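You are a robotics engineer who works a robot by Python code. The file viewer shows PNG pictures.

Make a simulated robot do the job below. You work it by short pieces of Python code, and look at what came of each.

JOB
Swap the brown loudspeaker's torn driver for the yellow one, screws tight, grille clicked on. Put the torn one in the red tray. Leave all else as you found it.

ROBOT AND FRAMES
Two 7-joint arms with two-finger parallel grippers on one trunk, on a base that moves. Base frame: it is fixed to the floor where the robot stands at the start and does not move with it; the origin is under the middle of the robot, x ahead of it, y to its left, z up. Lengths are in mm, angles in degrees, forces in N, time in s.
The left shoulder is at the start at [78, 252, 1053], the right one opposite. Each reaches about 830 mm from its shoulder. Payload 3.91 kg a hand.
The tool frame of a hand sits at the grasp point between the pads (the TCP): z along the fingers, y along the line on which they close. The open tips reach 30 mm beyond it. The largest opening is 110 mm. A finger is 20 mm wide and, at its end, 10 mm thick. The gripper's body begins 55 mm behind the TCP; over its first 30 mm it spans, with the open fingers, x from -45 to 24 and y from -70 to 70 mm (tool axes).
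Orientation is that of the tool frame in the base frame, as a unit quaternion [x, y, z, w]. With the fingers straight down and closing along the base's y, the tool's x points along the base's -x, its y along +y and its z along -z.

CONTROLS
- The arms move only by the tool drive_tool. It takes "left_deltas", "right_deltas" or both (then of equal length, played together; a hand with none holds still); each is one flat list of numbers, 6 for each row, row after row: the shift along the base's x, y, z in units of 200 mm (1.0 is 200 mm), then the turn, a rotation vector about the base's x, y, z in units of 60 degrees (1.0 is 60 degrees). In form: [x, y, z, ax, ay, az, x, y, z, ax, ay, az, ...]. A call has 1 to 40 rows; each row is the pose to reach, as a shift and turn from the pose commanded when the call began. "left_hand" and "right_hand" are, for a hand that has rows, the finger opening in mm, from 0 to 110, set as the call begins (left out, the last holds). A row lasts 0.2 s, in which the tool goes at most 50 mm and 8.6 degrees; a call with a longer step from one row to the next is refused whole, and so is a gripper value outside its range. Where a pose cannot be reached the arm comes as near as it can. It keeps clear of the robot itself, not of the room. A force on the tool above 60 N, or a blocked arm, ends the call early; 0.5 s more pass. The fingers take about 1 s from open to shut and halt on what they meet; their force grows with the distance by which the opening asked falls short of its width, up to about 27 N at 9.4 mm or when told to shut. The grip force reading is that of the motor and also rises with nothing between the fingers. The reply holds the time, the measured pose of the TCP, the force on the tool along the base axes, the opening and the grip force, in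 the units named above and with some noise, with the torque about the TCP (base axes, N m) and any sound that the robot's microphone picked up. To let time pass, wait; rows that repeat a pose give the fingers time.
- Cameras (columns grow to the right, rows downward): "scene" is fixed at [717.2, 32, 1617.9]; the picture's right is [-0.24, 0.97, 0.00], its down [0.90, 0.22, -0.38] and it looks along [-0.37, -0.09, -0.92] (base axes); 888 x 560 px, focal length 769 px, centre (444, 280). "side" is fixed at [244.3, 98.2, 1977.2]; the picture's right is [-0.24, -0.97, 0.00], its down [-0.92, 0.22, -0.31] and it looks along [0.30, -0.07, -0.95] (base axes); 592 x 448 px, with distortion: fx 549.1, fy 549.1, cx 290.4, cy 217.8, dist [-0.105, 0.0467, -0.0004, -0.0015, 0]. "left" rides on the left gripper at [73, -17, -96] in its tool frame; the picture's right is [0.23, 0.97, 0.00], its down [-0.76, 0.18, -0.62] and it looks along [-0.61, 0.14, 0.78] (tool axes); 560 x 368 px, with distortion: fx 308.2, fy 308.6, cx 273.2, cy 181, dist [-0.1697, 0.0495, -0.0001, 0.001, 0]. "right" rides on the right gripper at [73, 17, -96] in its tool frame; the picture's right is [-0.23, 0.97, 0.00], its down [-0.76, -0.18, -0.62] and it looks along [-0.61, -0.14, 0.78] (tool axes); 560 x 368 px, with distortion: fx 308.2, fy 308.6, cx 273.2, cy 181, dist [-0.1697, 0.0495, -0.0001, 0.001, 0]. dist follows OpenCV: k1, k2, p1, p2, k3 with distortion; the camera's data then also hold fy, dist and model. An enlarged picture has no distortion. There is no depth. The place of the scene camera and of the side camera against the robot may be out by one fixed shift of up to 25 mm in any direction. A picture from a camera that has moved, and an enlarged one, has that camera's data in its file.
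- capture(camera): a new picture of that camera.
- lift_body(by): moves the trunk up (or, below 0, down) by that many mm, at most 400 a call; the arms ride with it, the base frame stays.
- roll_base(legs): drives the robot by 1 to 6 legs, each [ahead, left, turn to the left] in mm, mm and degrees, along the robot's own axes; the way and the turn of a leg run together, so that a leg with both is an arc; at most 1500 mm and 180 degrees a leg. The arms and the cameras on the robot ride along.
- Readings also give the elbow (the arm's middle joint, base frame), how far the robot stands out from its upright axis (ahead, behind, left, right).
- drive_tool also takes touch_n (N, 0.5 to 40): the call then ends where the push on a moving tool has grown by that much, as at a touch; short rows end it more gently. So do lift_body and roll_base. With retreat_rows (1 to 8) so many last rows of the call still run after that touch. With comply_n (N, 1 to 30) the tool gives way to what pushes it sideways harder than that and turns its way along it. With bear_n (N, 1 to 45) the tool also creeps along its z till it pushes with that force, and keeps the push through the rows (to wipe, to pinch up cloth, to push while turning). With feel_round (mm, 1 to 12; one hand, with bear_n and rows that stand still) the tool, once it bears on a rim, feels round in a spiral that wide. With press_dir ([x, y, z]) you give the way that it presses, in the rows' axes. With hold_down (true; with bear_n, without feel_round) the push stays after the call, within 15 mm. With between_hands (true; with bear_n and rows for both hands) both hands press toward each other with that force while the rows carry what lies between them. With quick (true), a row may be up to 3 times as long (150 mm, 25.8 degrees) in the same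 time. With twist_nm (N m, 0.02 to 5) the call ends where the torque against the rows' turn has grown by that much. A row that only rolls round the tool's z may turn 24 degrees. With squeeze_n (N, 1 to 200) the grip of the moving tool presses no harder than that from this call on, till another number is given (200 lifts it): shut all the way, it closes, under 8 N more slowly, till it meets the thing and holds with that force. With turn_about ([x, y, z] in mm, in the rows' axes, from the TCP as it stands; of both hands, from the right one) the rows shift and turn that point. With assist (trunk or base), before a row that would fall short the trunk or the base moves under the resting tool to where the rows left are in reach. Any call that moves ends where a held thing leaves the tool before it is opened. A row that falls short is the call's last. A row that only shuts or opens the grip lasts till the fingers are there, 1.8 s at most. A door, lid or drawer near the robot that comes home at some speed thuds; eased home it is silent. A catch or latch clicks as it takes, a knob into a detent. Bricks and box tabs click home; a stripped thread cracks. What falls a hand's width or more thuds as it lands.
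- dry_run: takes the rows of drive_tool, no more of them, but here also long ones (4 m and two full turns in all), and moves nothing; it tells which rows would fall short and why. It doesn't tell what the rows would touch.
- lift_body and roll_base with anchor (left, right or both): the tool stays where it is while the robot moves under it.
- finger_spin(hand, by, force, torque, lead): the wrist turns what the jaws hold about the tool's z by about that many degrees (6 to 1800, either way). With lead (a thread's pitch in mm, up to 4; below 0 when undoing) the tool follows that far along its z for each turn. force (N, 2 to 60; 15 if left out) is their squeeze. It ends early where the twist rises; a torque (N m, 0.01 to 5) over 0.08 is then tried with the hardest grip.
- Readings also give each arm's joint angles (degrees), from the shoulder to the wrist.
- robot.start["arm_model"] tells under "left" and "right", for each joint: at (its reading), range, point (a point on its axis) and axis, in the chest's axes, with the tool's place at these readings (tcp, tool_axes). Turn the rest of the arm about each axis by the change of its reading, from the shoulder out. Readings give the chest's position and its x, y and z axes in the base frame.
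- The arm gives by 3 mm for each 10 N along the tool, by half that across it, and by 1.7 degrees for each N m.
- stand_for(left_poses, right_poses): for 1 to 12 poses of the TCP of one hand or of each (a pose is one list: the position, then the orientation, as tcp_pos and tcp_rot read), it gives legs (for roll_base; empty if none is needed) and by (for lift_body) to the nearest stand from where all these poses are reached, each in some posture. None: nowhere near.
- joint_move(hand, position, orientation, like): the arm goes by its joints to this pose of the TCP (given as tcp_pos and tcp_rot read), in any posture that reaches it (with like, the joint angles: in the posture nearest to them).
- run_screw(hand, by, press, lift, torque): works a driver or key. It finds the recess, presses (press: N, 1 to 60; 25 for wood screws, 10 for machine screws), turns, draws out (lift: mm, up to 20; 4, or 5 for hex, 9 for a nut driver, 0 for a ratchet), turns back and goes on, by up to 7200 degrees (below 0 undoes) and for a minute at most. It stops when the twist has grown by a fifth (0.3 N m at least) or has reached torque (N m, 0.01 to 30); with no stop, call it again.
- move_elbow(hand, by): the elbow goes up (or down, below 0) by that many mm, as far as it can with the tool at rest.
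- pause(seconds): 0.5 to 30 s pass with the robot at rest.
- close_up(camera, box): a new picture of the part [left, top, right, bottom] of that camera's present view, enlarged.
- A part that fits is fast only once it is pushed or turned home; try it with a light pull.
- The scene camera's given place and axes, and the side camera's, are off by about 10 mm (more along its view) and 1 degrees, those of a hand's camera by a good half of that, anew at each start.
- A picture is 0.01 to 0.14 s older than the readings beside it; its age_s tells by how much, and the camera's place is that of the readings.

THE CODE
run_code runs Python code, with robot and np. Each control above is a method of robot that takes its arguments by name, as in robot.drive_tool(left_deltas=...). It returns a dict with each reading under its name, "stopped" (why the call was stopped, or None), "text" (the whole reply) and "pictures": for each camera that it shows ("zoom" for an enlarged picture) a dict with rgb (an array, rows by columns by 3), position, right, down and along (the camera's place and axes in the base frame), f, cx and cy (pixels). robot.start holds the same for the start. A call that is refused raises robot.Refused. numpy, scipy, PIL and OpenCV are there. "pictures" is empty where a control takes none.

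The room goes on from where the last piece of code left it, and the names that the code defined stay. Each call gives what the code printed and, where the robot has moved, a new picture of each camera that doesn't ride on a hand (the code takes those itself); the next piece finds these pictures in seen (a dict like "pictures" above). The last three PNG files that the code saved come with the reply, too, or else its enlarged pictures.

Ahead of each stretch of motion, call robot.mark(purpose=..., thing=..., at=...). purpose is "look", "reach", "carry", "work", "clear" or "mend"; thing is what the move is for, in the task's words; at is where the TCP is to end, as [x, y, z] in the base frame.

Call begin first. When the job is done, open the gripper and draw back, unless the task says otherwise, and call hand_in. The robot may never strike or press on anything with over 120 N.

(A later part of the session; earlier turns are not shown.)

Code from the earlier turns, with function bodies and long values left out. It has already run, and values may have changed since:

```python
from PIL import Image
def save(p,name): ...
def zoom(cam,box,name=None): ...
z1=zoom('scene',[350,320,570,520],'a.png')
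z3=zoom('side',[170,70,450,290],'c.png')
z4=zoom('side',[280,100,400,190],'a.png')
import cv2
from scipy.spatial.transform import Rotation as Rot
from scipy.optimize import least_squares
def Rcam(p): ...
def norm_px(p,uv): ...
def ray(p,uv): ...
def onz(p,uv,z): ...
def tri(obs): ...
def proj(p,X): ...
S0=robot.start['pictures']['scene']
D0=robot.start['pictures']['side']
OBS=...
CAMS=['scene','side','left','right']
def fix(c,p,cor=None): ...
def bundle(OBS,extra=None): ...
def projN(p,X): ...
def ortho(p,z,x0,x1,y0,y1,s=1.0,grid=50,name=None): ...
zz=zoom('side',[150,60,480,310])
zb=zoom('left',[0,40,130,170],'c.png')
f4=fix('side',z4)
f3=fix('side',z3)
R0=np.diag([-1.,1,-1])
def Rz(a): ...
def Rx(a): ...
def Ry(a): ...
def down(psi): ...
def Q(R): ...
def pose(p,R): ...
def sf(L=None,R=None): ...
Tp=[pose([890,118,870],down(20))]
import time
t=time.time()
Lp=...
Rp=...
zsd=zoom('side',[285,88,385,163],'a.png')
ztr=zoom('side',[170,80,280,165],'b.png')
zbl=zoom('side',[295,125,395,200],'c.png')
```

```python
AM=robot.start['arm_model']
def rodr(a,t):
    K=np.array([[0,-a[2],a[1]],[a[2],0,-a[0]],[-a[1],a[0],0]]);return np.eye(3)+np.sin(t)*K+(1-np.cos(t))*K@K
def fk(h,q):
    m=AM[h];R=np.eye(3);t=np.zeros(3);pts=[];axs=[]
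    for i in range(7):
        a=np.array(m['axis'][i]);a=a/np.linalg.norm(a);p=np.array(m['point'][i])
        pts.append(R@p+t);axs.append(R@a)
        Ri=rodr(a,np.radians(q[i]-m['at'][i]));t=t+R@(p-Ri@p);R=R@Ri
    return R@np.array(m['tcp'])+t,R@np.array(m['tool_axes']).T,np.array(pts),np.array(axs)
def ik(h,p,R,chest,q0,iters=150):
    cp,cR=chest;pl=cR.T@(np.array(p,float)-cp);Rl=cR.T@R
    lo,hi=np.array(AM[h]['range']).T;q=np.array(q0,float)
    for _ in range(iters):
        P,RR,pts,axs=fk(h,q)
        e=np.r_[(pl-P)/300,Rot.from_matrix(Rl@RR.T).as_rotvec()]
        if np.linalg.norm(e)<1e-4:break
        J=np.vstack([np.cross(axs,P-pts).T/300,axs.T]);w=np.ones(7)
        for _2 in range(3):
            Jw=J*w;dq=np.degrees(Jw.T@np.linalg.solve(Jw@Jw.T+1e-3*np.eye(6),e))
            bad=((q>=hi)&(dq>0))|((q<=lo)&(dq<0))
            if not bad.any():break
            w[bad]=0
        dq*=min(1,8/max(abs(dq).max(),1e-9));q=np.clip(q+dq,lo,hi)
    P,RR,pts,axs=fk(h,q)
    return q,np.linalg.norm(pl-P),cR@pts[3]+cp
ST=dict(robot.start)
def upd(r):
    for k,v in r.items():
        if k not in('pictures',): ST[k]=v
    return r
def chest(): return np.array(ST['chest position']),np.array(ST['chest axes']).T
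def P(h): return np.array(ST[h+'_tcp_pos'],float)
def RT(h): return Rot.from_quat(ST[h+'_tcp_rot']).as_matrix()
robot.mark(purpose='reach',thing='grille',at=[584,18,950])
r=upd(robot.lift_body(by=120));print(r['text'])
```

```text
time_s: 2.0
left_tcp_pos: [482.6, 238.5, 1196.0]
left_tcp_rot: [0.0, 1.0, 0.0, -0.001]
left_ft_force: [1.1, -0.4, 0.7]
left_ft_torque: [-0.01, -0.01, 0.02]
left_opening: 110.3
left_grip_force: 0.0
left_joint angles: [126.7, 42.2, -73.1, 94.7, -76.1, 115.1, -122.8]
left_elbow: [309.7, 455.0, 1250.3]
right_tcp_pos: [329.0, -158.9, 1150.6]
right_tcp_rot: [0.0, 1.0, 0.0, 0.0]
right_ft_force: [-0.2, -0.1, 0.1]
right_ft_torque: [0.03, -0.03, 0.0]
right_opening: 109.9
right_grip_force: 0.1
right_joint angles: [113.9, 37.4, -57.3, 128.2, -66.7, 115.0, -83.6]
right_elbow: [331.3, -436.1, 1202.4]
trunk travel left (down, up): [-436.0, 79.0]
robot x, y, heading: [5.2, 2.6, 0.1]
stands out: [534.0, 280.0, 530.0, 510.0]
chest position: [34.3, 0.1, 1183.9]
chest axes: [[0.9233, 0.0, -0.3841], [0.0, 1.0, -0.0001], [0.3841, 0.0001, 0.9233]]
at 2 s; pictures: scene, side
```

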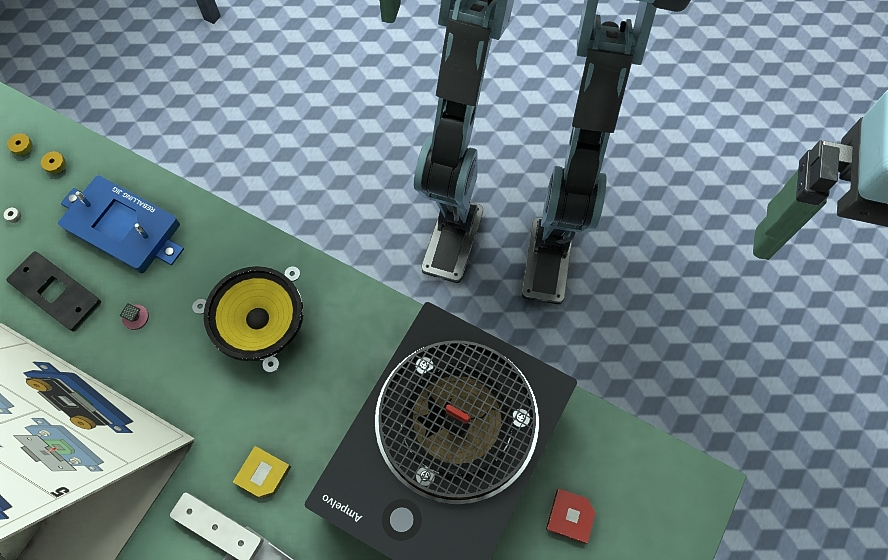

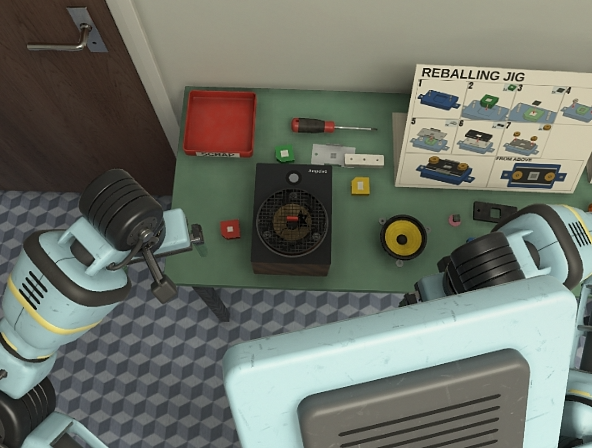

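```python
Ds=fix('side',D0)
# chest corner in chest axes from two views
c0=(np.array(robot.start['chest position']),np.array(robot.start['chest axes']).T);c1=chest()
def loc(p,c):
    q=dict(p);q['position']=c[1].T@(p['position']-c[0])
    for k in('right','down','along'):q[k]=c[1].T@p[k]
    return q
print(tri([(loc(Ds,c0),(230,318)),(loc(Ds,c1),(222,350))]),tri([(loc(Ds,c0),(500,258)),(loc(Ds,c1),(573,274))]))
for z in (900,950,1000,1050): print('poster top',onz(Ds,(416,65),z))
print('poster foot',tri([(Ds,(395,185)),(fix('scene',S0),(193,439))]))
LB=[pose([584,18,950],down(75)),pose([735,180,840],down(75)),pose([828,-125,825],down(74)),pose([716,-217,845],down(75)),pose([515,-212,865],down(90)),pose([885,116,870],down(75)),pose([543,-23,945],down(100)),pose([569,74,945],down(100))]
RB=[pose([639,3,1095],down(-60)),pose([569,74,1095],down(-60)),pose([543,-23,1095],down(-60)),pose([543,-23,1095],down(0))]
sf(LB,RB);sf(LB,None);sf(None,RB)
LA=[pose([584,18,950],down(75)),pose([735,180,840],down(75)),pose([639,3,1095],down(60)),pose([569,74,1095],down(60)),pose([543,-23,1095],down(60)),pose([543,-23,1095],down(0))]
RA=[pose([828,-125,825],down(-106)),pose([716,-217,845],down(-105)),pose([515,-212,865],down(-50)),pose([584,18,940],down(-50))]
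print('A');sf(LA,RA);sf(LA,RA+[pose([885,116,870],down(-15))])
def chest_at(x,y,th,c=None):
    cp,cR=c or chest();b=ST['robot x, y, heading'];Rr=Rz(th-b[2])
    return Rr@(cp-[b[0],b[1],0])+[x,y,0],Rr@cR
def score(x,y,th,L,R,scr):
    cp,cR=chest_at(x,y,th);m=[]
    for s,ps in((1,L),(-1,R)):
        sh=cp+cR@[20,252*s,0]
        for p in ps:
            d=np.linalg.norm(np.array(p[:3])+[0,0,190]-sh);m.append(635-d);m.append(d-240)
    cl=[]
    for p in scr:
        for dz,rad in((96,95),(190,60),(230,50)):
            l=cR.T@(np.array(p[:3])+[0,0,dz]-cp)
            d=np.linalg.norm(np.maximum(0,np.maximum(l-[172,190,277],np.array([-100,-190,-200])-l)))
            cl.append(d-rad)
    return min(m),min(cl)
for nm,L,R,scr in(('B',LB,RB,RB),('A',LA,RA,LA[2:]),('A+',LA,RA+[pose([885,116,870],down(-15))],LA[2:])):
    res=[]
    for th in range(-45,31,5):
        best=max(((min(a,b-20),a,b,x,y) for x in range(100,351,10) for y in range(-300,301,20) for a,b in [score(x,y,th,L,R,scr)]))
        print(nm,th,np.array(best))
```

```text
(array([176.03, 157.14, 298.74]), array([0.7, 0.7])) (array([ 159.64, -226.01,  306.51]), array([1., 1.]))
poster top [ 889.59 -347.88  900.  ]
poster top [ 859.61 -326.95  950.  ]
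poster top [ 829.62 -306.02 1000.  ]
poster top [ 799.64 -285.09 1050.  ]
poster foot (array([ 648.16, -240.1 ,  805.93]), array([0.06, 0.06]))
legs: None
by: None
legs: [[150.0, -75.0, 0.0], [0.0, 0.0, -30.0]]
by: -200.0
legs: [[150.0, 0.0, 0.0]]
by: 0.0
A
legs: [[300.0, -225.0, 0.0], [0.0, 0.0, 15.0]]
by: 0.0
legs: None
by: None
B -45 [ -2.39   5.13  17.61 170.   140.  ]
B -40 [  2.02   5.56  22.02 160.   100.  ]
B -35 [  1.11   8.35  21.11 160.    60.  ]
B -30 [  2.78   9.48  22.78 160.    20.  ]
B -25 [  0.58   0.58  26.7  150.   -20.  ]
B -20 [ -2.1   -2.1   25.95 150.   -60.  ]
B -15 [  -0.17    2.09   19.83  160.   -100.  ]
B -10 [  -2.69   -2.69   20.28  170.   -120.  ]
B -5 [  -6.39   -6.29   13.61  190.   -120.  ]
B 0 [ -12.54  -12.54   13.44  200.   -140.  ]
B 5 [ -15.12  -14.82    4.88  220.   -160.  ]
B 10 [ -18.94  -18.15    1.06  250.   -260.  ]
B 15 [ -21.01  -19.46   -1.01  280.   -300.  ]
B 20 [ -25.05  -22.01   -5.05  300.   -300.  ]
B 25 [ -28.63  -24.77   -8.63  320.   -300.  ]
B 30 [ -33.09  -27.6   -13.09  340.   -300.  ]
A -45 [-44.   -44.   -12.53 350.   300.  ]
A -40 [-31.91 -31.91  -6.93 340.   300.  ]
A -35 [-22.54 -19.54  -2.54 330.   300.  ]
A -30 [-16.27 -16.27   8.47 310.   300.  ]
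A -25 [ -9.11  -7.88  10.89 290.   280.  ]
A -20 [ -0.77  -0.47  19.23 280.   300.  ]
A -15 [  2.51   2.51  26.74 260.   300.  ]
A -10 [  9.35  10.09  29.35 240.   280.  ]
A -5 [ 13.16  14.33  33.16 220.   260.  ]
A 0 [ 12.36  12.78  32.36 180.   140.  ]
A 5 [ 15.57  15.57  36.68 170.    20.  ]
A 10 [ 21.64  24.11  41.64 160.     0.  ]
A 15 [  28.03   28.1    48.03  170.   -100.  ]
A 20 [  27.95   31.66   47.95  210.   -220.  ]
A 25 [  23.42   24.33   43.42  230.   -240.  ]
A 30 [  19.02   19.02   42.94  270.   -300.  ]
A+ -45 [-57.16 -57.16 -12.53 350.   300.  ]
A+ -40 [-38.93 -38.93 -13.99 350.   300.  ]
A+ -35 [-30.09 -29.7  -10.09 340.   300.  ]
A+ -30 [-27.5  -19.69  -7.5  330.   300.  ]
A+ -25 [-18.76 -18.76   2.   310.   300.  ]
A+ -20 [-17.21 -17.21  10.56 290.   300.  ]
A+ -15 [-11.09  -5.39   8.91 280.   300.  ]
A+ -10 [ -5.59  -2.97  14.41 260.   300.  ]
A+ -5 [ -3.59  -2.97  16.41 240.   280.  ]
A+ 0 [ -3.37  -3.37  19.47 220.   260.  ]
A+ 5 [ -4.33   1.15  15.67 210.   220.  ]
A+ 10 [ -5.83  -5.83  15.72 190.   180.  ]
A+ 15 [ -4.31  -3.69  15.69 180.   160.  ]
A+ 20 [-13.13 -13.13   9.86 180.   140.  ]
A+ 25 [-22.72 -16.48  -2.72 190.   120.  ]
A+ 30 [-28.96 -28.96   4.51 180.   -60.  ]
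at 2 s; pictures: scene, side
```

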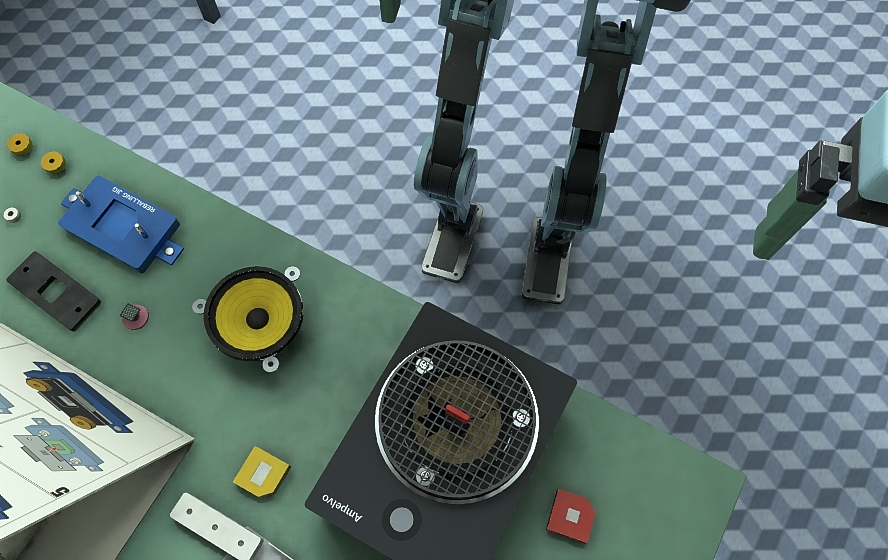

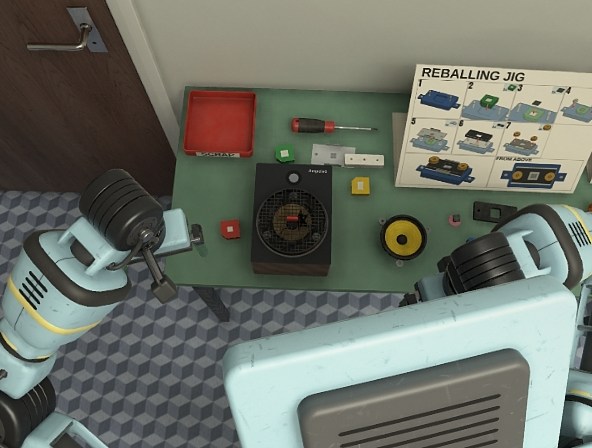

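```python
CMD={h:(P(h),RT(h)) for h in('left','right')}
def row(h,p,R,base=None):
    p0,Rr=base or CMD[h]
    return list((np.array(p,float)-p0)/200)+list(np.degrees(Rot.from_matrix(R@Rr.T).as_rotvec())/60)
def dry(h,poses,stand=None):
    rows=[]
    for p,R in poses:
        if stand is not None:
            b=ST['robot x, y, heading'];M=Rz(b[2]-stand[2])
            p=M@(np.array(p,float)-[stand[0],stand[1],0])+[b[0],b[1],0];R=M@R
        rows+=row(h,p,R)
    try: print(robot.dry_run(**{h+'_deltas':[float(x) for x in rows]})['text'])
    except robot.Refused as e: print('refused',e)
for st in([160,-60,15],[175,-70,13]):
    print('stand',st)
    dry('left',[([584,18,1000],down(75)),([584,18,950],down(75)),([600,50,1020],down(75)),([730,180,950],down(75)),([730,180,838],down(75))],st)
    dry('left',[([569,74,1095],down(60)),([543,-23,1095],down(60)),([543,-23,1095],down(0)),([543,-23,1095],down(100)),([543,-23,1095],down(170)),([639,3,1095],down(100)),([639,3,1095],down(0))],st)
    dry('right',[([700,-150,1000],down(-60)),([828,-125,900],down(-106)),([828,-125,823],down(-106)),([716,-217,845],down(-105)),([515,-212,865],down(-50)),([584,18,1000],down(-50)),([569,74,945],down(-50)),([569,74,945],down(20))],st)
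```

```text
stand [160, -60, 15]
every row is in reach
every row is in reach
every row is in reach
stand [175, -70, 13]
every row is in reach
every row is in reach
every row is in reach
at 2 s; pictures: scene, side
```

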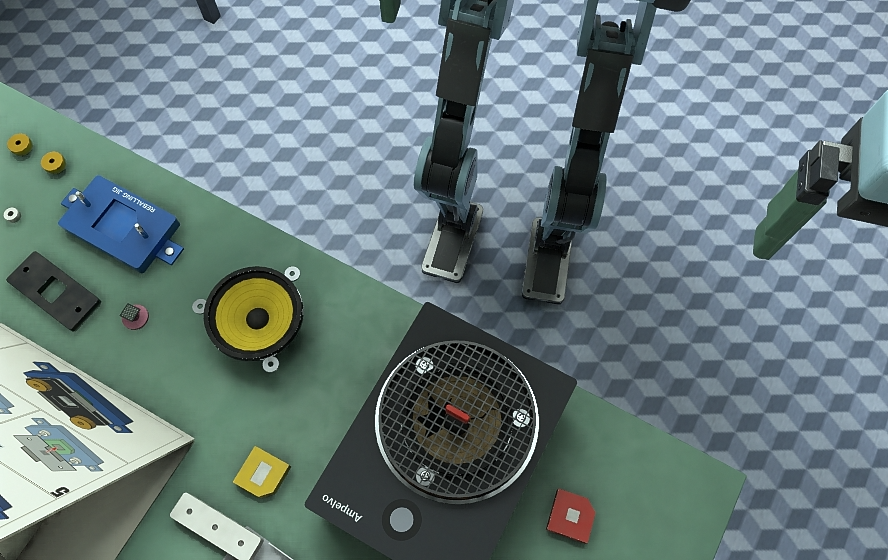

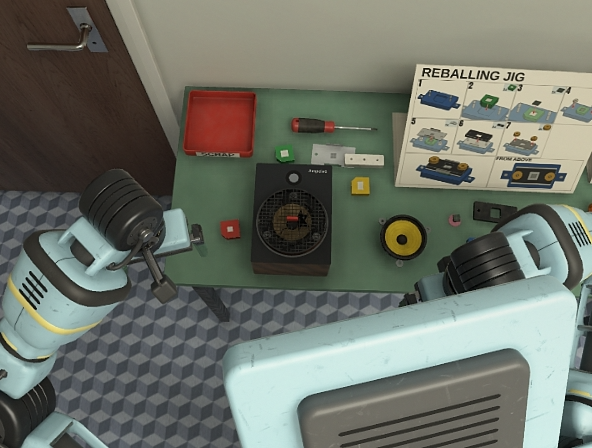

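```python
def cap(cam,name=None,scale=1):
    p=robot.capture(camera=cam)['pictures'][cam]
    if name: Image.fromarray(cv2.resize(p['rgb'],None,fx=scale,fy=scale,interpolation=cv2.INTER_CUBIC)).save(name)
    return p
def sync(hs=('left','right')):
    for h in hs: CMD[h]=(P(h),RT(h))
robot.mark(purpose='reach',thing='grille',at=[584,18,950])
r=upd(robot.roll_base(legs=[[151,-84,14]]));print(r['text']);sync()
L1=cap('left','a.png',1);R1=cap('right','b.png',1)
```

```text
time_s: 4.1
left_tcp_pos: [569.8, 282.7, 1198.1]
left_tcp_rot: [-0.121, 0.993, 0.0, 0.0]
left_ft_force: [0.5, 0.4, -0.7]
left_ft_torque: [-0.03, -0.01, 0.01]
left_opening: 110.3
left_grip_force: 0.1
left_joint angles: [126.8, 42.2, -73.0, 94.7, -76.0, 115.1, -122.8]
left_elbow: [350.4, 449.4, 1252.3]
right_tcp_pos: [516.9, -141.9, 1152.4]
right_tcp_rot: [-0.121, 0.993, 0.0, 0.0]
right_ft_force: [-0.3, 0.3, -0.6]
right_ft_torque: [0.0, -0.01, -0.02]
right_opening: 109.9
right_grip_force: 0.0
right_joint angles: [114.1, 37.4, -57.2, 128.2, -66.6, 115.0, -83.6]
right_elbow: [585.4, -405.7, 1199.7]
trunk travel left (down, up): [-437.0, 78.0]
robot x, y, heading: [159.8, -64.1, 13.6]
stands out: [532.0, 280.0, 530.0, 510.0]
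chest position: [193.2, -57.1, 1186.3]
chest axes: [[0.8967, 0.2215, -0.3833], [-0.2398, 0.9708, -0.0002], [0.3721, 0.0921, 0.9236]]
at 4 s; pictures: scene, side, a.png, b.png
```

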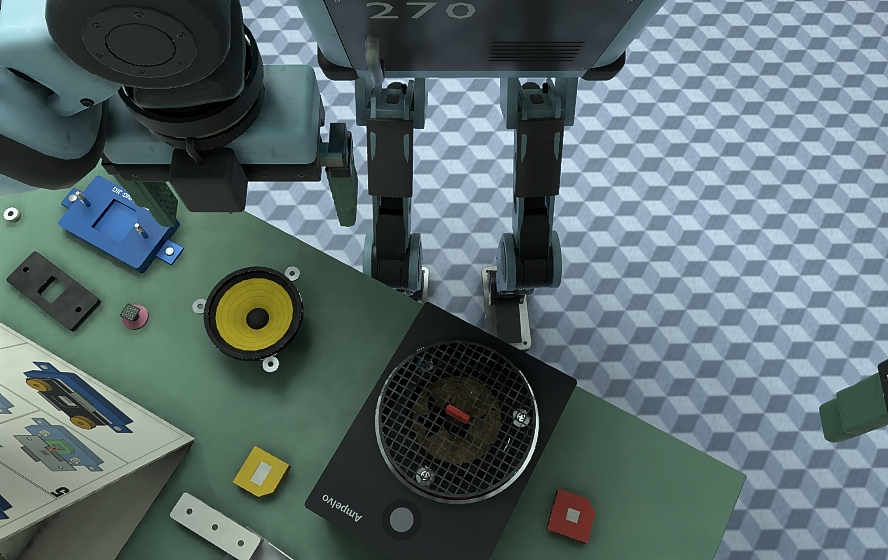

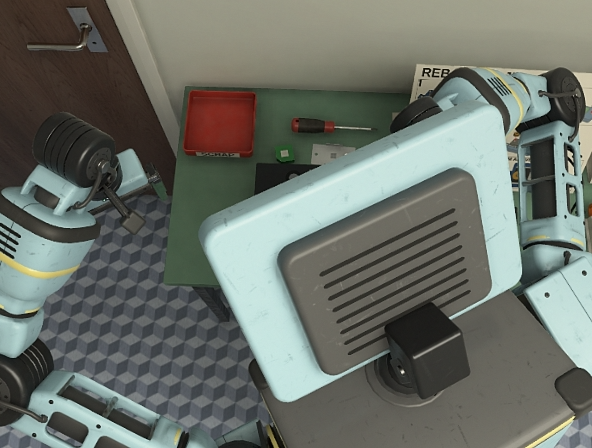

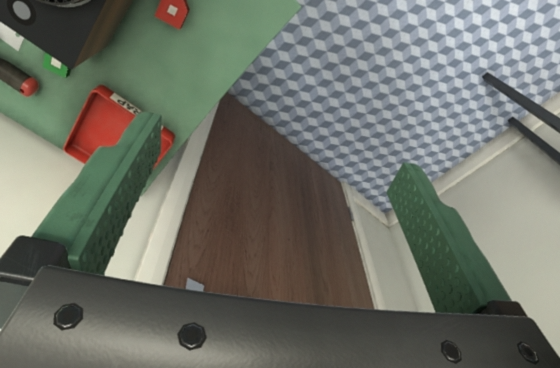

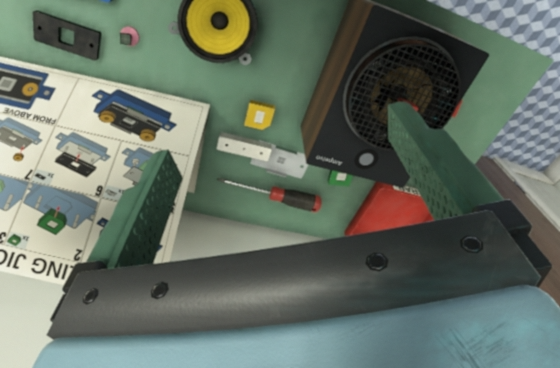

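```python
zr2=zoom('right',[200,90,390,215],'a.png')
zr3=zoom('right',[110,0,290,130],'b.png')
zl3=zoom('left',[0,0,240,170],'c.png')
```

```text
at 4 s; pictures: a.png, b.png, c.png
```

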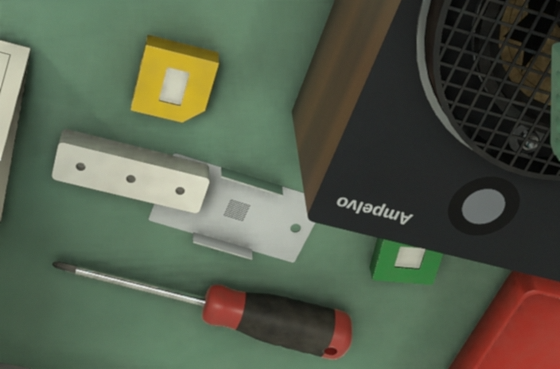

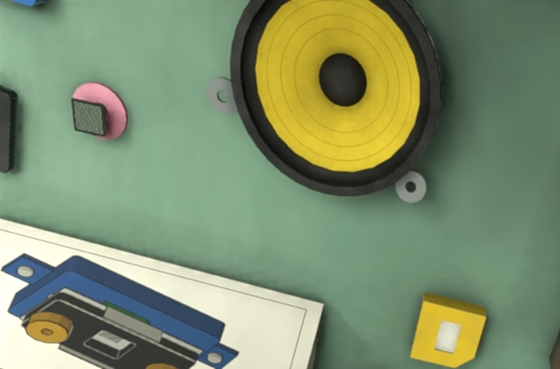

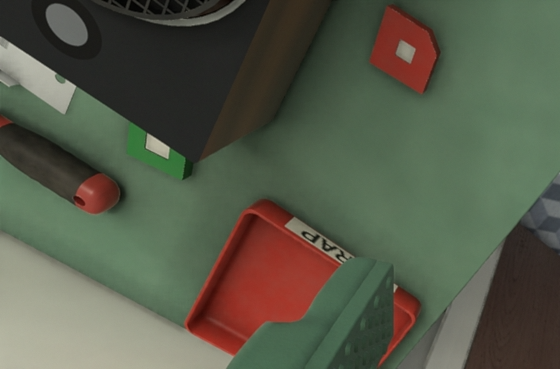

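```python
def add(k,c,p,uv): OBS.setdefault(k,[]).append((c,p,uv))
add('h1','right',zr2,(80.5,166.5));add('h2','right',zr2,(130.5,178.5));add('h3','right',zr2,(180,190.5))
add('tw','right',zr2,(483.5,206));add('tw','left',zl3,(66.5,24));add('rc','left',zl3,(405.5,51))
add('yB','right',zr3,(222.5,96));add('yC','right',zr3,(411,186.5))
add('sth','right',zr2,(295.5,228));add('sth','side',zbl,(124.5,177))
add('tip','right',zr2,(53,265));add('tip','side',zsd,(546,249))
add('hang','right',zr2,(331,351));add('hang','side',zsd,(72,200));add('hang','left',zl3,(79,201))
add('y3','right',zr2,(131,109))
add('trNR','left',zl3,(257,202));add('trNR','side',ztr,(441,381))
add('trFR','left',zl3,(187,325));add('trFR','side',ztr,(459,70))
del OBS['cFR']
PT,COR=bundle(OBS)
```

```text
yA [ 459.78 -186.43  843.32] sd [3.12 3.05 4.48] res [0.43 0.93 0.71]
yB [ 517.23 -267.65  843.29] sd [3.39 3.33 4.54] res [0.36 0.78 0.6  0.77]
yC [ 558.49 -177.02  843.61] sd [3.19 3.1  4.53] res [0.34 0.94 0.91 1.64]
s1 [635.19   4.18 914.82] sd [2.92 2.67 4.77] res [0.29 0.58]
s2 [565.64  74.56 912.88] sd [2.67 2.42 4.69] res [0.22 0.41]
s3 [539.87 -21.05 913.5 ] sd [2.8  2.62 4.45] res [0.95 0.33 1.37]
tab [580.21  19.36 937.23] sd [2.79 2.54 4.46] res [0.73 0.84 0.43]
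tw [674.5   -6.52 908.84] sd [3.   2.72 4.55] res [0.46 0.56 1.04 0.21 1.18]
rc [626.09 148.01 815.32] sd [2.75 2.46 5.  ] res [0.75 0.13 0.86 1.05]
h1 [ 711.89 -214.82  815.82] sd [3.56 3.49 4.9 ] res [0.22 0.74 0.68]
h2 [ 719.67 -185.67  816.07] sd [3.51 3.41 4.9 ] res [0.27 0.8  0.65]
h3 [ 727.65 -156.45  816.24] sd [3.46 3.34 4.9 ] res [0.17 0.88 0.68]
cNL [519.32 118.21 905.87] sd [2.52 2.28 4.57] res [0.41 1.54 0.73]
tNL [547.14 314.28 794.42] sd [2.46 2.26 5.68] res [0.15 0.15]
y1 [ 636.4  -174.38  813.04] sd [3.32 3.27 4.95] res [0.   0.01]
y2 [ 646.19 -134.93  814.16] sd [3.25 3.17 4.96] res [0.31 0.94]
y3 [ 675.29 -183.82  813.66] sd [3.41 3.34 4.83] res [0.04 0.38 0.26]
sth [763.33 -83.03 803.92] sd [3.67 3.24 5.48] res [0.38 0.24]
tip [ 788.42 -238.8   813.22] sd [4.17 3.81 5.89] res [0.15 0.09]
hang [841.89 -56.13 835.13] sd [3.73 3.26 5.11] res [0.45 0.43 1.79]
trNR [802.24  60.63 805.09] sd [3.8  2.99 5.93] res [4.55 1.05]
trFR [944.26  20.83 824.65] sd [4.41 3.35 5.92] res [0.21 0.1 ]
{'scene': array([ 9.44,  6.97, 23.18, -1.13, -0.01,  0.07]), 'side': array([-6.41,  7.78,  8.4 ,  0.54,  0.04, -0.35]), 'left': array([ 0.57, -7.77,  2.85, -0.35, -0.25, -0.04]), 'right': array([ -0.95,   4.93, -12.87,   0.44,   0.17,   0.01])} [ -1.95   7.35 -13.33]
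at 4 s; pictures: none, as the robot has not moved
```

```python
for i in range(4):
    r=robot.capture(camera='right');p=r['pictures']['right'];print(p['position'],p['along'],r.get('right_tcp_pos'))
print(r['text'])
CT={'left':np.array([73,-17,-96.]),'right':np.array([73,17,-96.])}
RC={h:R0.T@Rcam(robot.start['pictures'][h]) for h in CT}
for h in RC:
    U,_,Vt=np.linalg.svd(RC[h]);RC[h]=U@Vt
def toolof(h,p):
    R=Rcam(p)@RC[h].T;U,_,Vt=np.linalg.svd(R);R=U@Vt
    return np.array(p['position'])-R@CT[h],R
def draw(p,pts,name=None,col=(255,0,0),im=None,rad=3):
    im=np.ascontiguousarray(p['rgb']).copy() if im is None else im
    for X in pts:
        u=proj(p,X)
        if np.all(np.abs(u)<5000): cv2.circle(im,(int(round(u[0]*16)),int(round(u[1]*16))),int(rad*16),col,1,cv2.LINE_AA,4)
    if name: Image.fromarray(im).save(name)
    return im
FZ={}
ims=[]
for h,boxes in(('left',([100,95,200,165],[360,145,460,215])),('right',([115,135,215,205],[360,85,460,155]))):
    rowi=[]
    for i,b in enumerate(boxes):
        z=zoom(h,b);FZ[h,i]=z;t,R=toolof(h,z)
        pts=[t+R@[x,y,30] for x in(-10,10) for y in(-55,55,-65,65)]
        im=draw(z,pts);im=draw(fix(h,z),pts,col=(255,255,0),im=im);rowi.append(im)
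    ims.append(np.hstack(rowi))
Image.fromarray(np.vstack(ims)).save('a.png')
```

```text
[ 442.1 -140.3 1247.7] [ 0.62  0.01 -0.78] None
[ 442.1 -140.3 1247.7] [ 0.62  0.01 -0.78] None
[ 442.1 -140.3 1247.7] [ 0.62  0.01 -0.78] None
[ 442.1 -140.3 1247.7] [ 0.62  0.01 -0.78] None
taken
at 4 s; pictures: a.png
```

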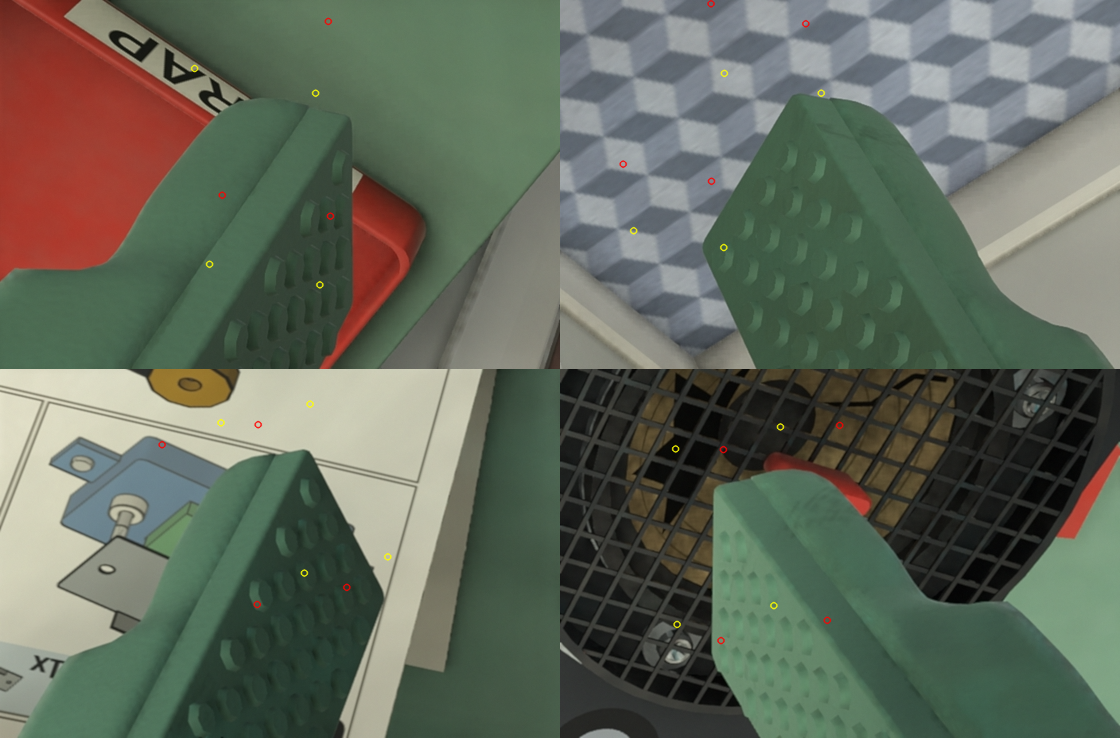

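```python
FING=[('left',FZ['left',0],(1,-1),(351,117),110.3),('left',FZ['left',0],(-1,-1),(352,305),110.3),('left',FZ['left',1],(1,1),(235,93),110.3),('left',FZ['left',1],(-1,1),(142,247),110.3),
('right',FZ['right',0],(1,-1),(307,80),109.9),('right',FZ['right',0],(-1,-1),(384,229),109.9),('right',FZ['right',1],(1,1),(154,116),109.9),('right',FZ['right',1],(-1,1),(152,291),109.9)]
del OBS['trNR']
def pkey(c,p): return (c,)+tuple(np.round(p['position'],1))
def orth(R):
    U,_,Vt=np.linalg.svd(R);return U@Vt
POFF={}
def bundle(OBS,extra=None,show=None,ps=0.7):
    keys=[k for k in OBS if len(OBS[k])>1]
    X0=np.array([tri([(fix(c,p),uv) for c,p,uv in OBS[k]])[0] for k in keys])
    pk=sorted({pkey(c,p) for k in keys for c,p,uv in OBS[k] if c in CT});n=len(pk)
    ob=[(i,c,p,uv) for i,k in enumerate(keys) for c,p,uv in OBS[k]]
    ki=np.array([o[0] for o in ob]);ci=np.array([CAMS.index(o[1]) for o in ob])
    pi=np.array([pk.index(pkey(o[1],o[2])) if o[1] in CT else n for o in ob])
    Pp=np.array([o[2]['position'] for o in ob]);Rp=np.array([orth(Rcam(o[2])) for o in ob])
    xn=np.array([norm_px(o[2],o[3])[:2] for o in ob]);ff=np.array([min(o[2]['f'],900 if o[1] in CT else 3000) for o in ob])
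    fx=[norm_px(p,uv)[:2] for h,p,s,uv,op in FING]
    def rep(v):
        E=v[:24].reshape(4,6);po=np.vstack([v[30:30+6*n].reshape(n,6),np.zeros(6)]);X=v[30+6*n:].reshape(-1,3)
        Re=Rot.from_rotvec(np.radians(E[ci,3:]+po[pi,3:])).as_matrix()
        c=np.einsum('nij,ni->nj',Rp,X[ki]-Pp-po[pi,:3])-E[ci,:3];c=np.einsum('nij,ni->nj',Re,c)
        return (c[:,:2]/c[:,2:]-xn)*ff[:,None],E,po,X
    def res(v):
        e,E,po,X=rep(v);sh=v[24:27];w,dy,tz=v[27:30];r=[e.ravel(),(po[:n]/[ps,ps,ps,.08,.08,.08]).ravel()]
        for i,Pq in((0,S0),(1,D0)): r+=[(E[i,:3]-Rcam(Pq).T@sh)/[6,6,10],E[i,3:]/0.6]
        for i in(2,3): r+=[E[i,:3]/[4,4,6],E[i,3:]/0.4]
        r+=[sh/12,[(w-9.7)/.5,(dy-.3)/.5,(tz-29.7)/.7]]
        for (h,p,s,uv,op),x in zip(FING,fx):
            i=CAMS.index(h);c=Rot.from_rotvec(np.radians(E[i,3:])).as_matrix().T@(RC[h].T@(np.array([s[0]*w,s[1]*(55+dy),tz])-CT[h])-E[i,:3])
            r.append((c[:2]/c[2]-x)*p['f']/[2,4])
        if extra:r.append(extra(dict(zip(keys,X))))
        return np.concatenate(r)
    v0=np.r_[np.concatenate([COR[c] for c in CAMS]),np.zeros(3),9.7,.3,29.7,np.zeros(6*n),X0.ravel()]
    s=least_squares(res,v0,loss='soft_l1',f_scale=2)
    e,E,po,X=rep(s.x);sd=np.sqrt(np.diag(np.linalg.pinv(s.jac.T@s.jac)))[30+6*n:].reshape(-1,3)
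    for i,k in enumerate(keys):
        if show is None or k in show: print(k,X[i],'sd',sd[i],'res',np.linalg.norm(e[ki==i],axis=1))
    print(E,s.x[24:30]);print('pose offs max',np.abs(po).max(0),'cost',s.cost)
    POFF.clear();POFF.update({k:po[i] for i,k in enumerate(pk)})
    return dict(zip(keys,X)),{c:E[i] for i,c in enumerate(CAMS)}
def level(X):
    r=[]
    for g in(('yA','yB','yC'),('s1','s2','s3'),('h1','h2','h3'),('y1','y2','y3')):
        r+=[(X[g[0]][2]-X[k][2])/0.3 for k in g[1:]]
    return np.array(r)
PT,COR=bundle(OBS,level);print(POFF)
```

```text
yA [ 457.92 -188.15  840.95] sd [1.31 1.2  2.37] res [0.29 0.6  0.45]
yB [ 514.78 -268.97  840.96] sd [1.44 1.49 2.39] res [0.19 0.35 0.34 0.52]
yC [ 556.15 -179.22  840.93] sd [1.44 1.26 2.36] res [0.16 0.67 0.58 1.21]
s1 [633.48   0.33 908.58] sd [1.48 1.12 2.05] res [0.38 0.82]
s2 [564.49  70.89 908.56] sd [1.34 1.05 2.06] res [0.22 0.42]
s3 [538.24 -24.33 908.57] sd [1.27 1.05 2.04] res [0.96 0.18 1.06]
tab [578.77  15.72 931.91] sd [1.33 1.05 1.99] res [0.77 0.69 0.58]
tw [672.71 -10.37 903.28] sd [1.58 1.1  2.11] res [0.61 0.7  0.6  0.34 0.2 ]
rc [625.01 143.97 809.58] sd [1.68 1.19 2.87] res [0.3  0.35 0.45 0.65]
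h1 [ 708.44 -217.47  812.63] sd [1.91 1.64 2.67] res [0.2  0.46 0.46]
h2 [ 716.33 -188.6   812.64] sd [1.91 1.56 2.67] res [0.23 0.43 0.47]
h3 [ 724.42 -159.61  812.64] sd [1.92 1.49 2.67] res [0.09 0.5  0.44]
cNL [518.4  114.67 901.33] sd [1.23 0.99 2.12] res [0.33 1.09 0.77]
tNL [546.49 310.76 789.79] sd [1.7  1.71 3.86] res [0.02 0.02]
y1 [ 633.56 -176.86  810.4 ] sd [1.67 1.42 2.63] res [0.06 0.18]
y2 [ 643.44 -137.91  810.42] sd [1.67 1.33 2.64] res [0.38 1.05]
y3 [ 672.17 -186.57  810.39] sd [1.78 1.49 2.63] res [0.07 0.27 0.2 ]
sth [760.97 -86.84 798.83] sd [2.48 1.52 3.63] res [0.36 0.24]
tip [ 785.18 -241.87  808.74] sd [2.82 2.06 4.09] res [0.16 0.11]
hang [839.36 -60.28 829.64] sd [2.62 1.56 3.1 ] res [0.38 0.32 0.98]
trFR [942.29  15.85 817.85] sd [3.67 1.73 4.43] res [0.97 0.43]
[[ 3.62  9.97 29.69 -0.88  0.26  0.27]
 [-4.01  9.42 17.97  0.52  0.11 -0.18]
 [-4.57 -8.62  6.51  0.12 -0.2   0.44]
 [-1.92  0.03 -8.13  0.32 -0.03  0.08]] [ -1.05   3.69 -20.68   9.61   0.28  29.54]
pose offs max [0.75 0.46 0.54 0.09 0.02 0.01] cost 20.617977209656047
{('left', np.float64(410.5), np.float64(221.9), np.float64(1172.2)): array([-0.37,  0.46, -0.08,  0.03,  0.02,  0.01]), ('left', np.float64(504.4), np.float64(249.0), np.float64(1292.7)): array([ 0.16,  0.01,  0.08, -0.03, -0.  , -0.  ]), ('right', np.float64(254.9), np.float64(-141.7), np.float64(1126.6)): array([ 0.75, -0.08,  0.54, -0.08,  0.01,  0.01]), ('right', np.float64(442.1), np.float64(-140.3), np.float64(1247.7)): array([-0.47, -0.4 , -0.47,  0.09, -0.02,  0.  ])}
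at 4 s; pictures: none, as the robot has not moved
```

```python
def now(h):
    return toolof(h,robot.capture(camera=h)['pictures'][h])
def path(start,wps,step=42,ang=8.0,n=None,blend=0.35):
    # start,(p,R) waypoints -> smooth list of poses, corners rounded
    W=[start]+[(np.array(p,float),R) for p,R in wps]
    L=[max(np.linalg.norm(b[0]-a[0])/step,np.degrees(Rot.from_matrix(b[1]@a[1].T).magnitude())/ang,1e-3) for a,b in zip(W,W[1:])]
    S=np.r_[0,np.cumsum(L)]
    def lin(s):
        i=min(max(np.searchsorted(S,s,'right')-1,0),len(L)-1);t=(s-S[i])/L[i];a,b=W[i],W[i+1]
        return a[0]+(b[0]-a[0])*t,Rot.from_rotvec(Rot.from_matrix(b[1]@a[1].T).as_rotvec()*t).as_matrix()@a[1]
    def at(s):
        p,R=lin(s)
        for i in range(1,len(L)):
            d=min(blend*L[i-1],blend*L[i],0.8)
            if abs(s-S[i])<d:
                t=(s-S[i]+d)/(2*d);p=(1-t)**2*lin(S[i]-d)[0]+2*t*(1-t)*W[i][0]+t*t*lin(S[i]+d)[0]
        return p,R
    m=n or int(np.ceil(S[-1]+1.2));w=np.ones(m)
    if m>1:w[0]=0.55;w[-1]=0.45
    if m>3:w[-2]=0.8
    return [at(s) for s in np.cumsum(w)/w.sum()*S[-1]]
def brief(r,hs):
    s='t=%.1f stopped=%s'%(r.get('time_s',-1),r.get('stopped'))
    for h in hs:
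        if h+'_tcp_pos' in r: s+='\n %s pos %s cam %s F %s T %s open %s grip %s q %s'%(h,r[h+'_tcp_pos'],now(h)[0],r[h+'_ft_force'],r[h+'_ft_torque'],r[h+'_opening'],r[h+'_grip_force'],r.get(h+'_joint angles'))
    known=('time_s','left_','right_','trunk travel','robot x','stands out','chest ')
    for l in r['text'].split('\n'):
        if not l.startswith(known) or 'mean' in l: s+='\n # '+l
    print(s)
def go(left=None,right=None,lh=None,rh=None,step=42,ang=8.0,hold=0,test=False,n=None,**kw):
    W={h:w for h,w in(('left',left),('right',right)) if w is not None};st={h:now(h) for h in W}
    m=n or max(len(path(st[h],W[h],step,ang)) for h in W);a={}
    for h in W:
        ps=path(st[h],W[h],step,ang,m);ps+=[ps[-1]]*hold
        a[h+'_deltas']=[round(float(x),5) for p,R in ps for x in row(h,p,R,st[h])]
    t=robot.dry_run(**a)['text']
    if test: print(m,'rows',t);return
    if 'every row is in reach' not in t: raise RuntimeError(t)
    if lh is not None:a['left_hand']=lh
    if rh is not None:a['right_hand']=rh
    r=upd(robot.drive_tool(**a,**kw));brief(r,W);return r
def rel(h,ds,hand=None,**kw):
    a={h+'_deltas':[float(x) for d in ds for x in (list(np.array(d[:3])/200)+list(np.array(d[3:] if len(d)>3 else [0,0,0])/60))]}
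    if hand is not None:a[h+'_hand']=hand
    r=upd(robot.drive_tool(**a,**kw));brief(r,[h]);return r
U=np.array([np.cos(np.radians(-15.4)),np.sin(np.radians(-15.4)),0]);V=np.array([-U[1],U[0],0]);Z=np.array([0,0,1.])
def onplane(p,uv,p0,nrm):
    o,d=ray(p,uv);return o+d*((p0-o)@nrm)/(d@nrm)
fb=fix('left',zb)
for uv in((112,228),(186,252),(88,250),(155,278)):print(onplane(fb,uv,PT['tab']-3*U,U))
robot.mark(purpose='reach',thing='grille',at=[579,16,950])
go(left=[([579,16,1000],down(74.6))],lh=36)
L2=cap('left','a.png',1);zl4=zoom('left',[120,0,400,184],'b.png')
```

```text
[573.25   6.97 924.21]
[578.96  27.7  922.4 ]
[573.82   9.04 938.42]
[579.23  28.68 940.06]
t=6.7 stopped=None
 left pos [578.2, 13.9, 1002.3] cam [ 578.89   14.28 1000.28] F [-1.0, -1.1, -0.1] T [0.0, -0.01, 0.01] open 35.7 grip 0.0 q [121.4, 9.9, -97.3, 98.5, -82.3, 83.2, -31.7]
 # left joints allow a turn about the tool's z of: [140.0, -230.0]
at 7 s; pictures: scene, side, a.png, b.png
```

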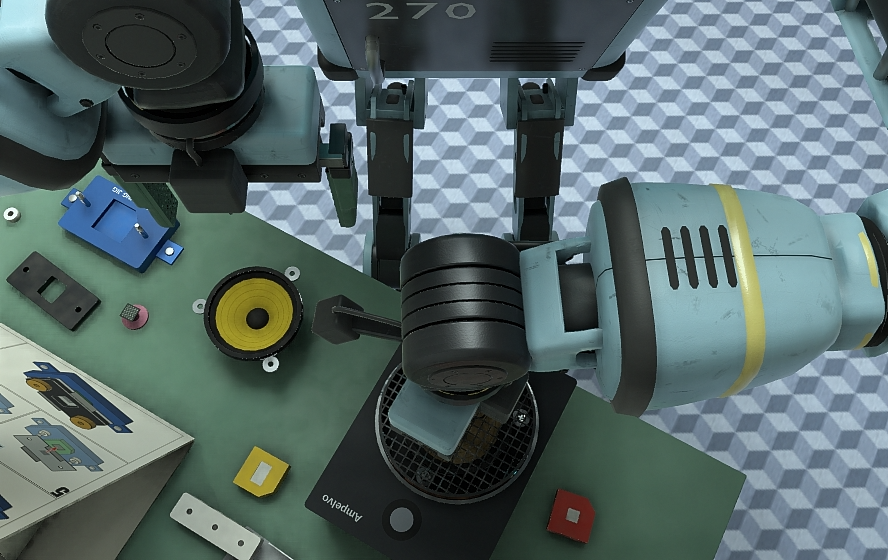

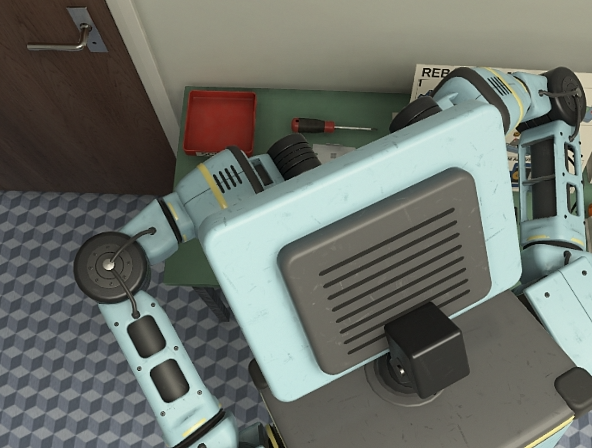

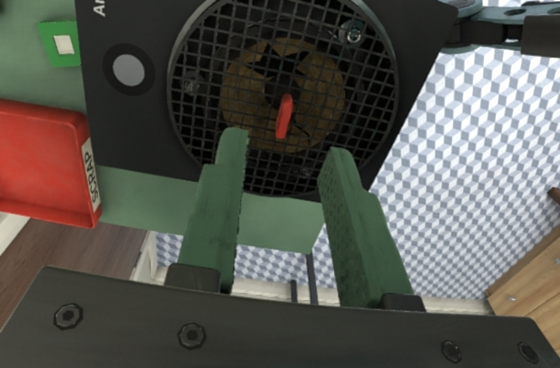

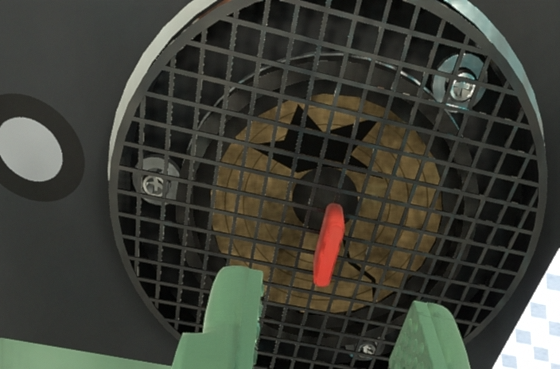

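```python
add('s1','left',zl4,(153,184));add('s3','left',zl4,(462,89));add('s2','left',zl4,(367,348));add('tw','left',L2,(128.5,70));add('tab','left',zl4,(323.5,260))
zl5=zoom('left',[0,0,280,240],'b.png')
PT,COR=bundle(OBS,level,show=['s1','s2','s3','tab','tw','rc','h2','tip','hang','cNL','tNL','sth'])
def fixp(c,p):
    po=POFF.get(pkey(c,p),np.zeros(6));q=fix(c,p,{c:COR[c]+np.r_[0,0,0,po[3:]]});q['position']=q['position']+po[:3];return q
def circ(c,r,z,n=72): return [np.array([c[0]+r*np.cos(a),c[1]+r*np.sin(a),z]) for a in np.linspace(0,2*np.pi,n,endpoint=False)]
def fitcirc(obs,z0,zfix=None):
    def res(v):
        z=v[3] if zfix is None else zfix
        return [np.linalg.norm(onz(p,uv,z)[:2]-v[:2])-v[2] for p,uvs in obs for uv in uvs]+[1e-4*(v[3]-z0)]
    pts=np.array([onz(p,uv,z0) for p,uvs in obs for uv in uvs]);c=pts.mean(0)
    s=least_squares(res,[c[0],c[1],np.linalg.norm(pts-c,axis=1).mean(),z0]);return s.x,np.std(s.fun)
print(fitcirc([(fixp('scene',z1),[(217,280),(440,57),(657,280),(440,497)]),(fixp('left',zl4),[(112,190),(557,160),(150,70),(520,60),(150,315),(520,290)])],918))
fl=fixp('left',zl4)
for uv in((335,204),(326,232),(321,287)):print(onplane(fl,uv,PT['tab']-11.5*V,V),onplane(fl,uv,PT['tab']+11.5*V,V))
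zl6=zoom('left',[240,80,330,150],'a.png')
```

```text
s1 [633.51   0.82 909.34] sd [0.75 0.79 1.46] res [1.12 0.77 0.69]
s2 [564.11  71.27 909.13] sd [0.72 0.83 1.47] res [1.17 0.76 2.74]
s3 [538.04 -23.47 909.5 ] sd [0.69 0.74 1.45] res [1.28 0.72 1.29 1.11]
tab [579.11  16.73 934.12] sd [0.69 0.76 1.41] res [0.25 1.95 2.04 2.34]
tw [672.59  -9.99 904.07] sd [0.86 0.82 1.64] res [0.28 1.02 0.58 0.35 0.22 0.75]
rc [624.86 144.38 811.21] sd [1.05 0.98 2.36] res [0.32 0.17 0.56 0.54]
h2 [ 716.16 -188.06  813.61] sd [1.24 1.2  2.28] res [0.26 0.47 0.47]
cNL [518.42 115.18 902.49] sd [0.71 0.81 1.57] res [0.4  1.26 0.95]
tNL [546.57 310.64 791.48] sd [1.22 1.52 3.33] res [0.01 0.01]
sth [760.73 -86.33 799.95] sd [1.81 1.18 3.2 ] res [0.39 0.26]
tip [ 784.88 -241.29  809.89] sd [2.29 1.68 3.79] res [0.05 0.04]
hang [839.1  -59.77 830.79] sd [1.79 1.21 2.61] res [0.37 0.36 1.1 ]
[[ 5.31 10.38 29.05 -0.83  0.18  0.3 ]
 [-5.24  8.7  17.05  0.49  0.14 -0.17]
 [-4.54 -8.93  6.02 -0.02 -0.21  0.4 ]
 [-2.15 -0.06 -8.69  0.26  0.04  0.1 ]] [ -0.61   4.99 -19.89   9.65   0.47  29.55]
pose offs max [0.82 0.63 0.6  0.09 0.03 0.02] cost 32.90948879342491
(array([577.43,  16.4 ,  69.33, 919.68]), np.float64(1.0366220098861345))
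[575.5    5.79 919.4 ] [573.75  30.13 861.54]
[578.79   4.88 940.74] [578.19  28.91 890.29]
[580.7    4.36 971.23] [580.76  28.2  931.38]
at 7 s; pictures: b.png, a.png
```

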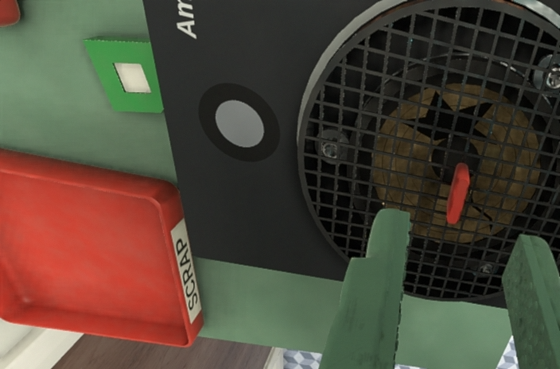

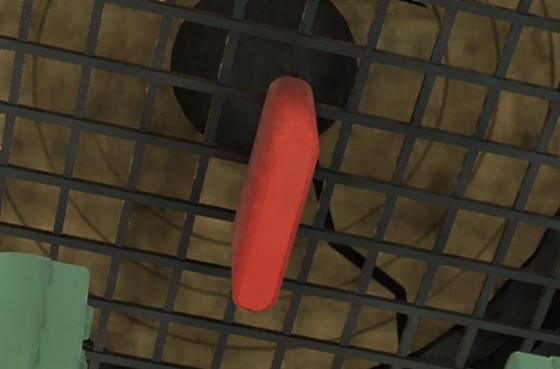

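```python
OBS['tab']=OBS['tab'][:3];OBS['s2']=OBS['s2'][:2]
print(onz(fixp('left',zl6),(274,228),936))
f5=fixp('left',zl5);print('tray',onz(f5,(177,195),822),onz(f5,(199,337),822),onz(f5,(200,320),795))
ft=fixp('side',ztr);print([onz(ft,uv,822) for uv in((78,370),(443,383),(462,68),(110,54))],[onz(ft,uv,795) for uv in((100,398),(430,410))])
robot.mark(purpose='reach',thing='grille',at=[578.6,16.3,953])
go(left=[([578.6,16.3,953],down(74.6))],step=25)
rel('left',[[0,0,0]],hand=0)
G0=now('left')
robot.mark(purpose='work',thing='grille',at=[578.6,16.3,965])
rel('left',[[0,0,2],[0,0,4],[0,0,6],[0,0,9],[0,0,12]])
cap('left','a.png',1.5);zoom('right',[320,0,500,180],'b.png')
```

```text
[578.16  15.23 936.  ]
tray [775.72  60.98 822.  ] [821.1  204.77 822.  ] [834.52 208.42 795.  ]
[array([832.36, 210.7 , 822.  ]), array([789.18,  56.95, 822.  ]), array([940.97,  15.1 , 822.  ]), array([985.23, 169.17, 822.  ])] [array([830.52, 206.08, 795.  ]), array([790.58,  64.28, 795.  ])]
t=7.9 stopped=None
 left pos [578.0, 17.6, 955.0] cam [578.66  16.99 953.66] F [0.2, -0.1, 0.4] T [0.02, 0.0, 0.02] open 35.7 grip 0.1 q [117.2, 9.9, -100.6, 98.7, -87.0, 79.7, -31.3]
 # left joints allow a turn about the tool's z of: [140.0, -200.0]
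t=8.7 stopped=None
 left pos [577.9, 17.8, 955.0] cam [578.57  17.18 953.75] F [0.3, 0.3, 0.6] T [0.02, -0.03, -0.02] open 3.8 grip 27.6 q [117.2, 9.9, -100.6, 98.7, -87.0, 79.7, -31.2]
 # left_mean force: [-0.05, 0.14, 0.11]
 # right_mean force: [0.13, 0.13, -0.3]
 # left joints allow a turn about the tool's z of: [140.0, -200.0]
t=10.1 stopped=None
 left pos [577.9, 16.9, 964.9] cam [578.68  16.53 965.25] F [0.2, -0.2, -0.8] T [0.01, -0.02, -0.02] open 3.8 grip 26.7 q [118.1, 10.1, -99.7, 98.8, -85.9, 80.7, -31.4]
 # left joints allow a turn about the tool's z of: [140.0, -200.0]
 # heard: pop
at 10 s; pictures: scene, side, a.png, b.png
```

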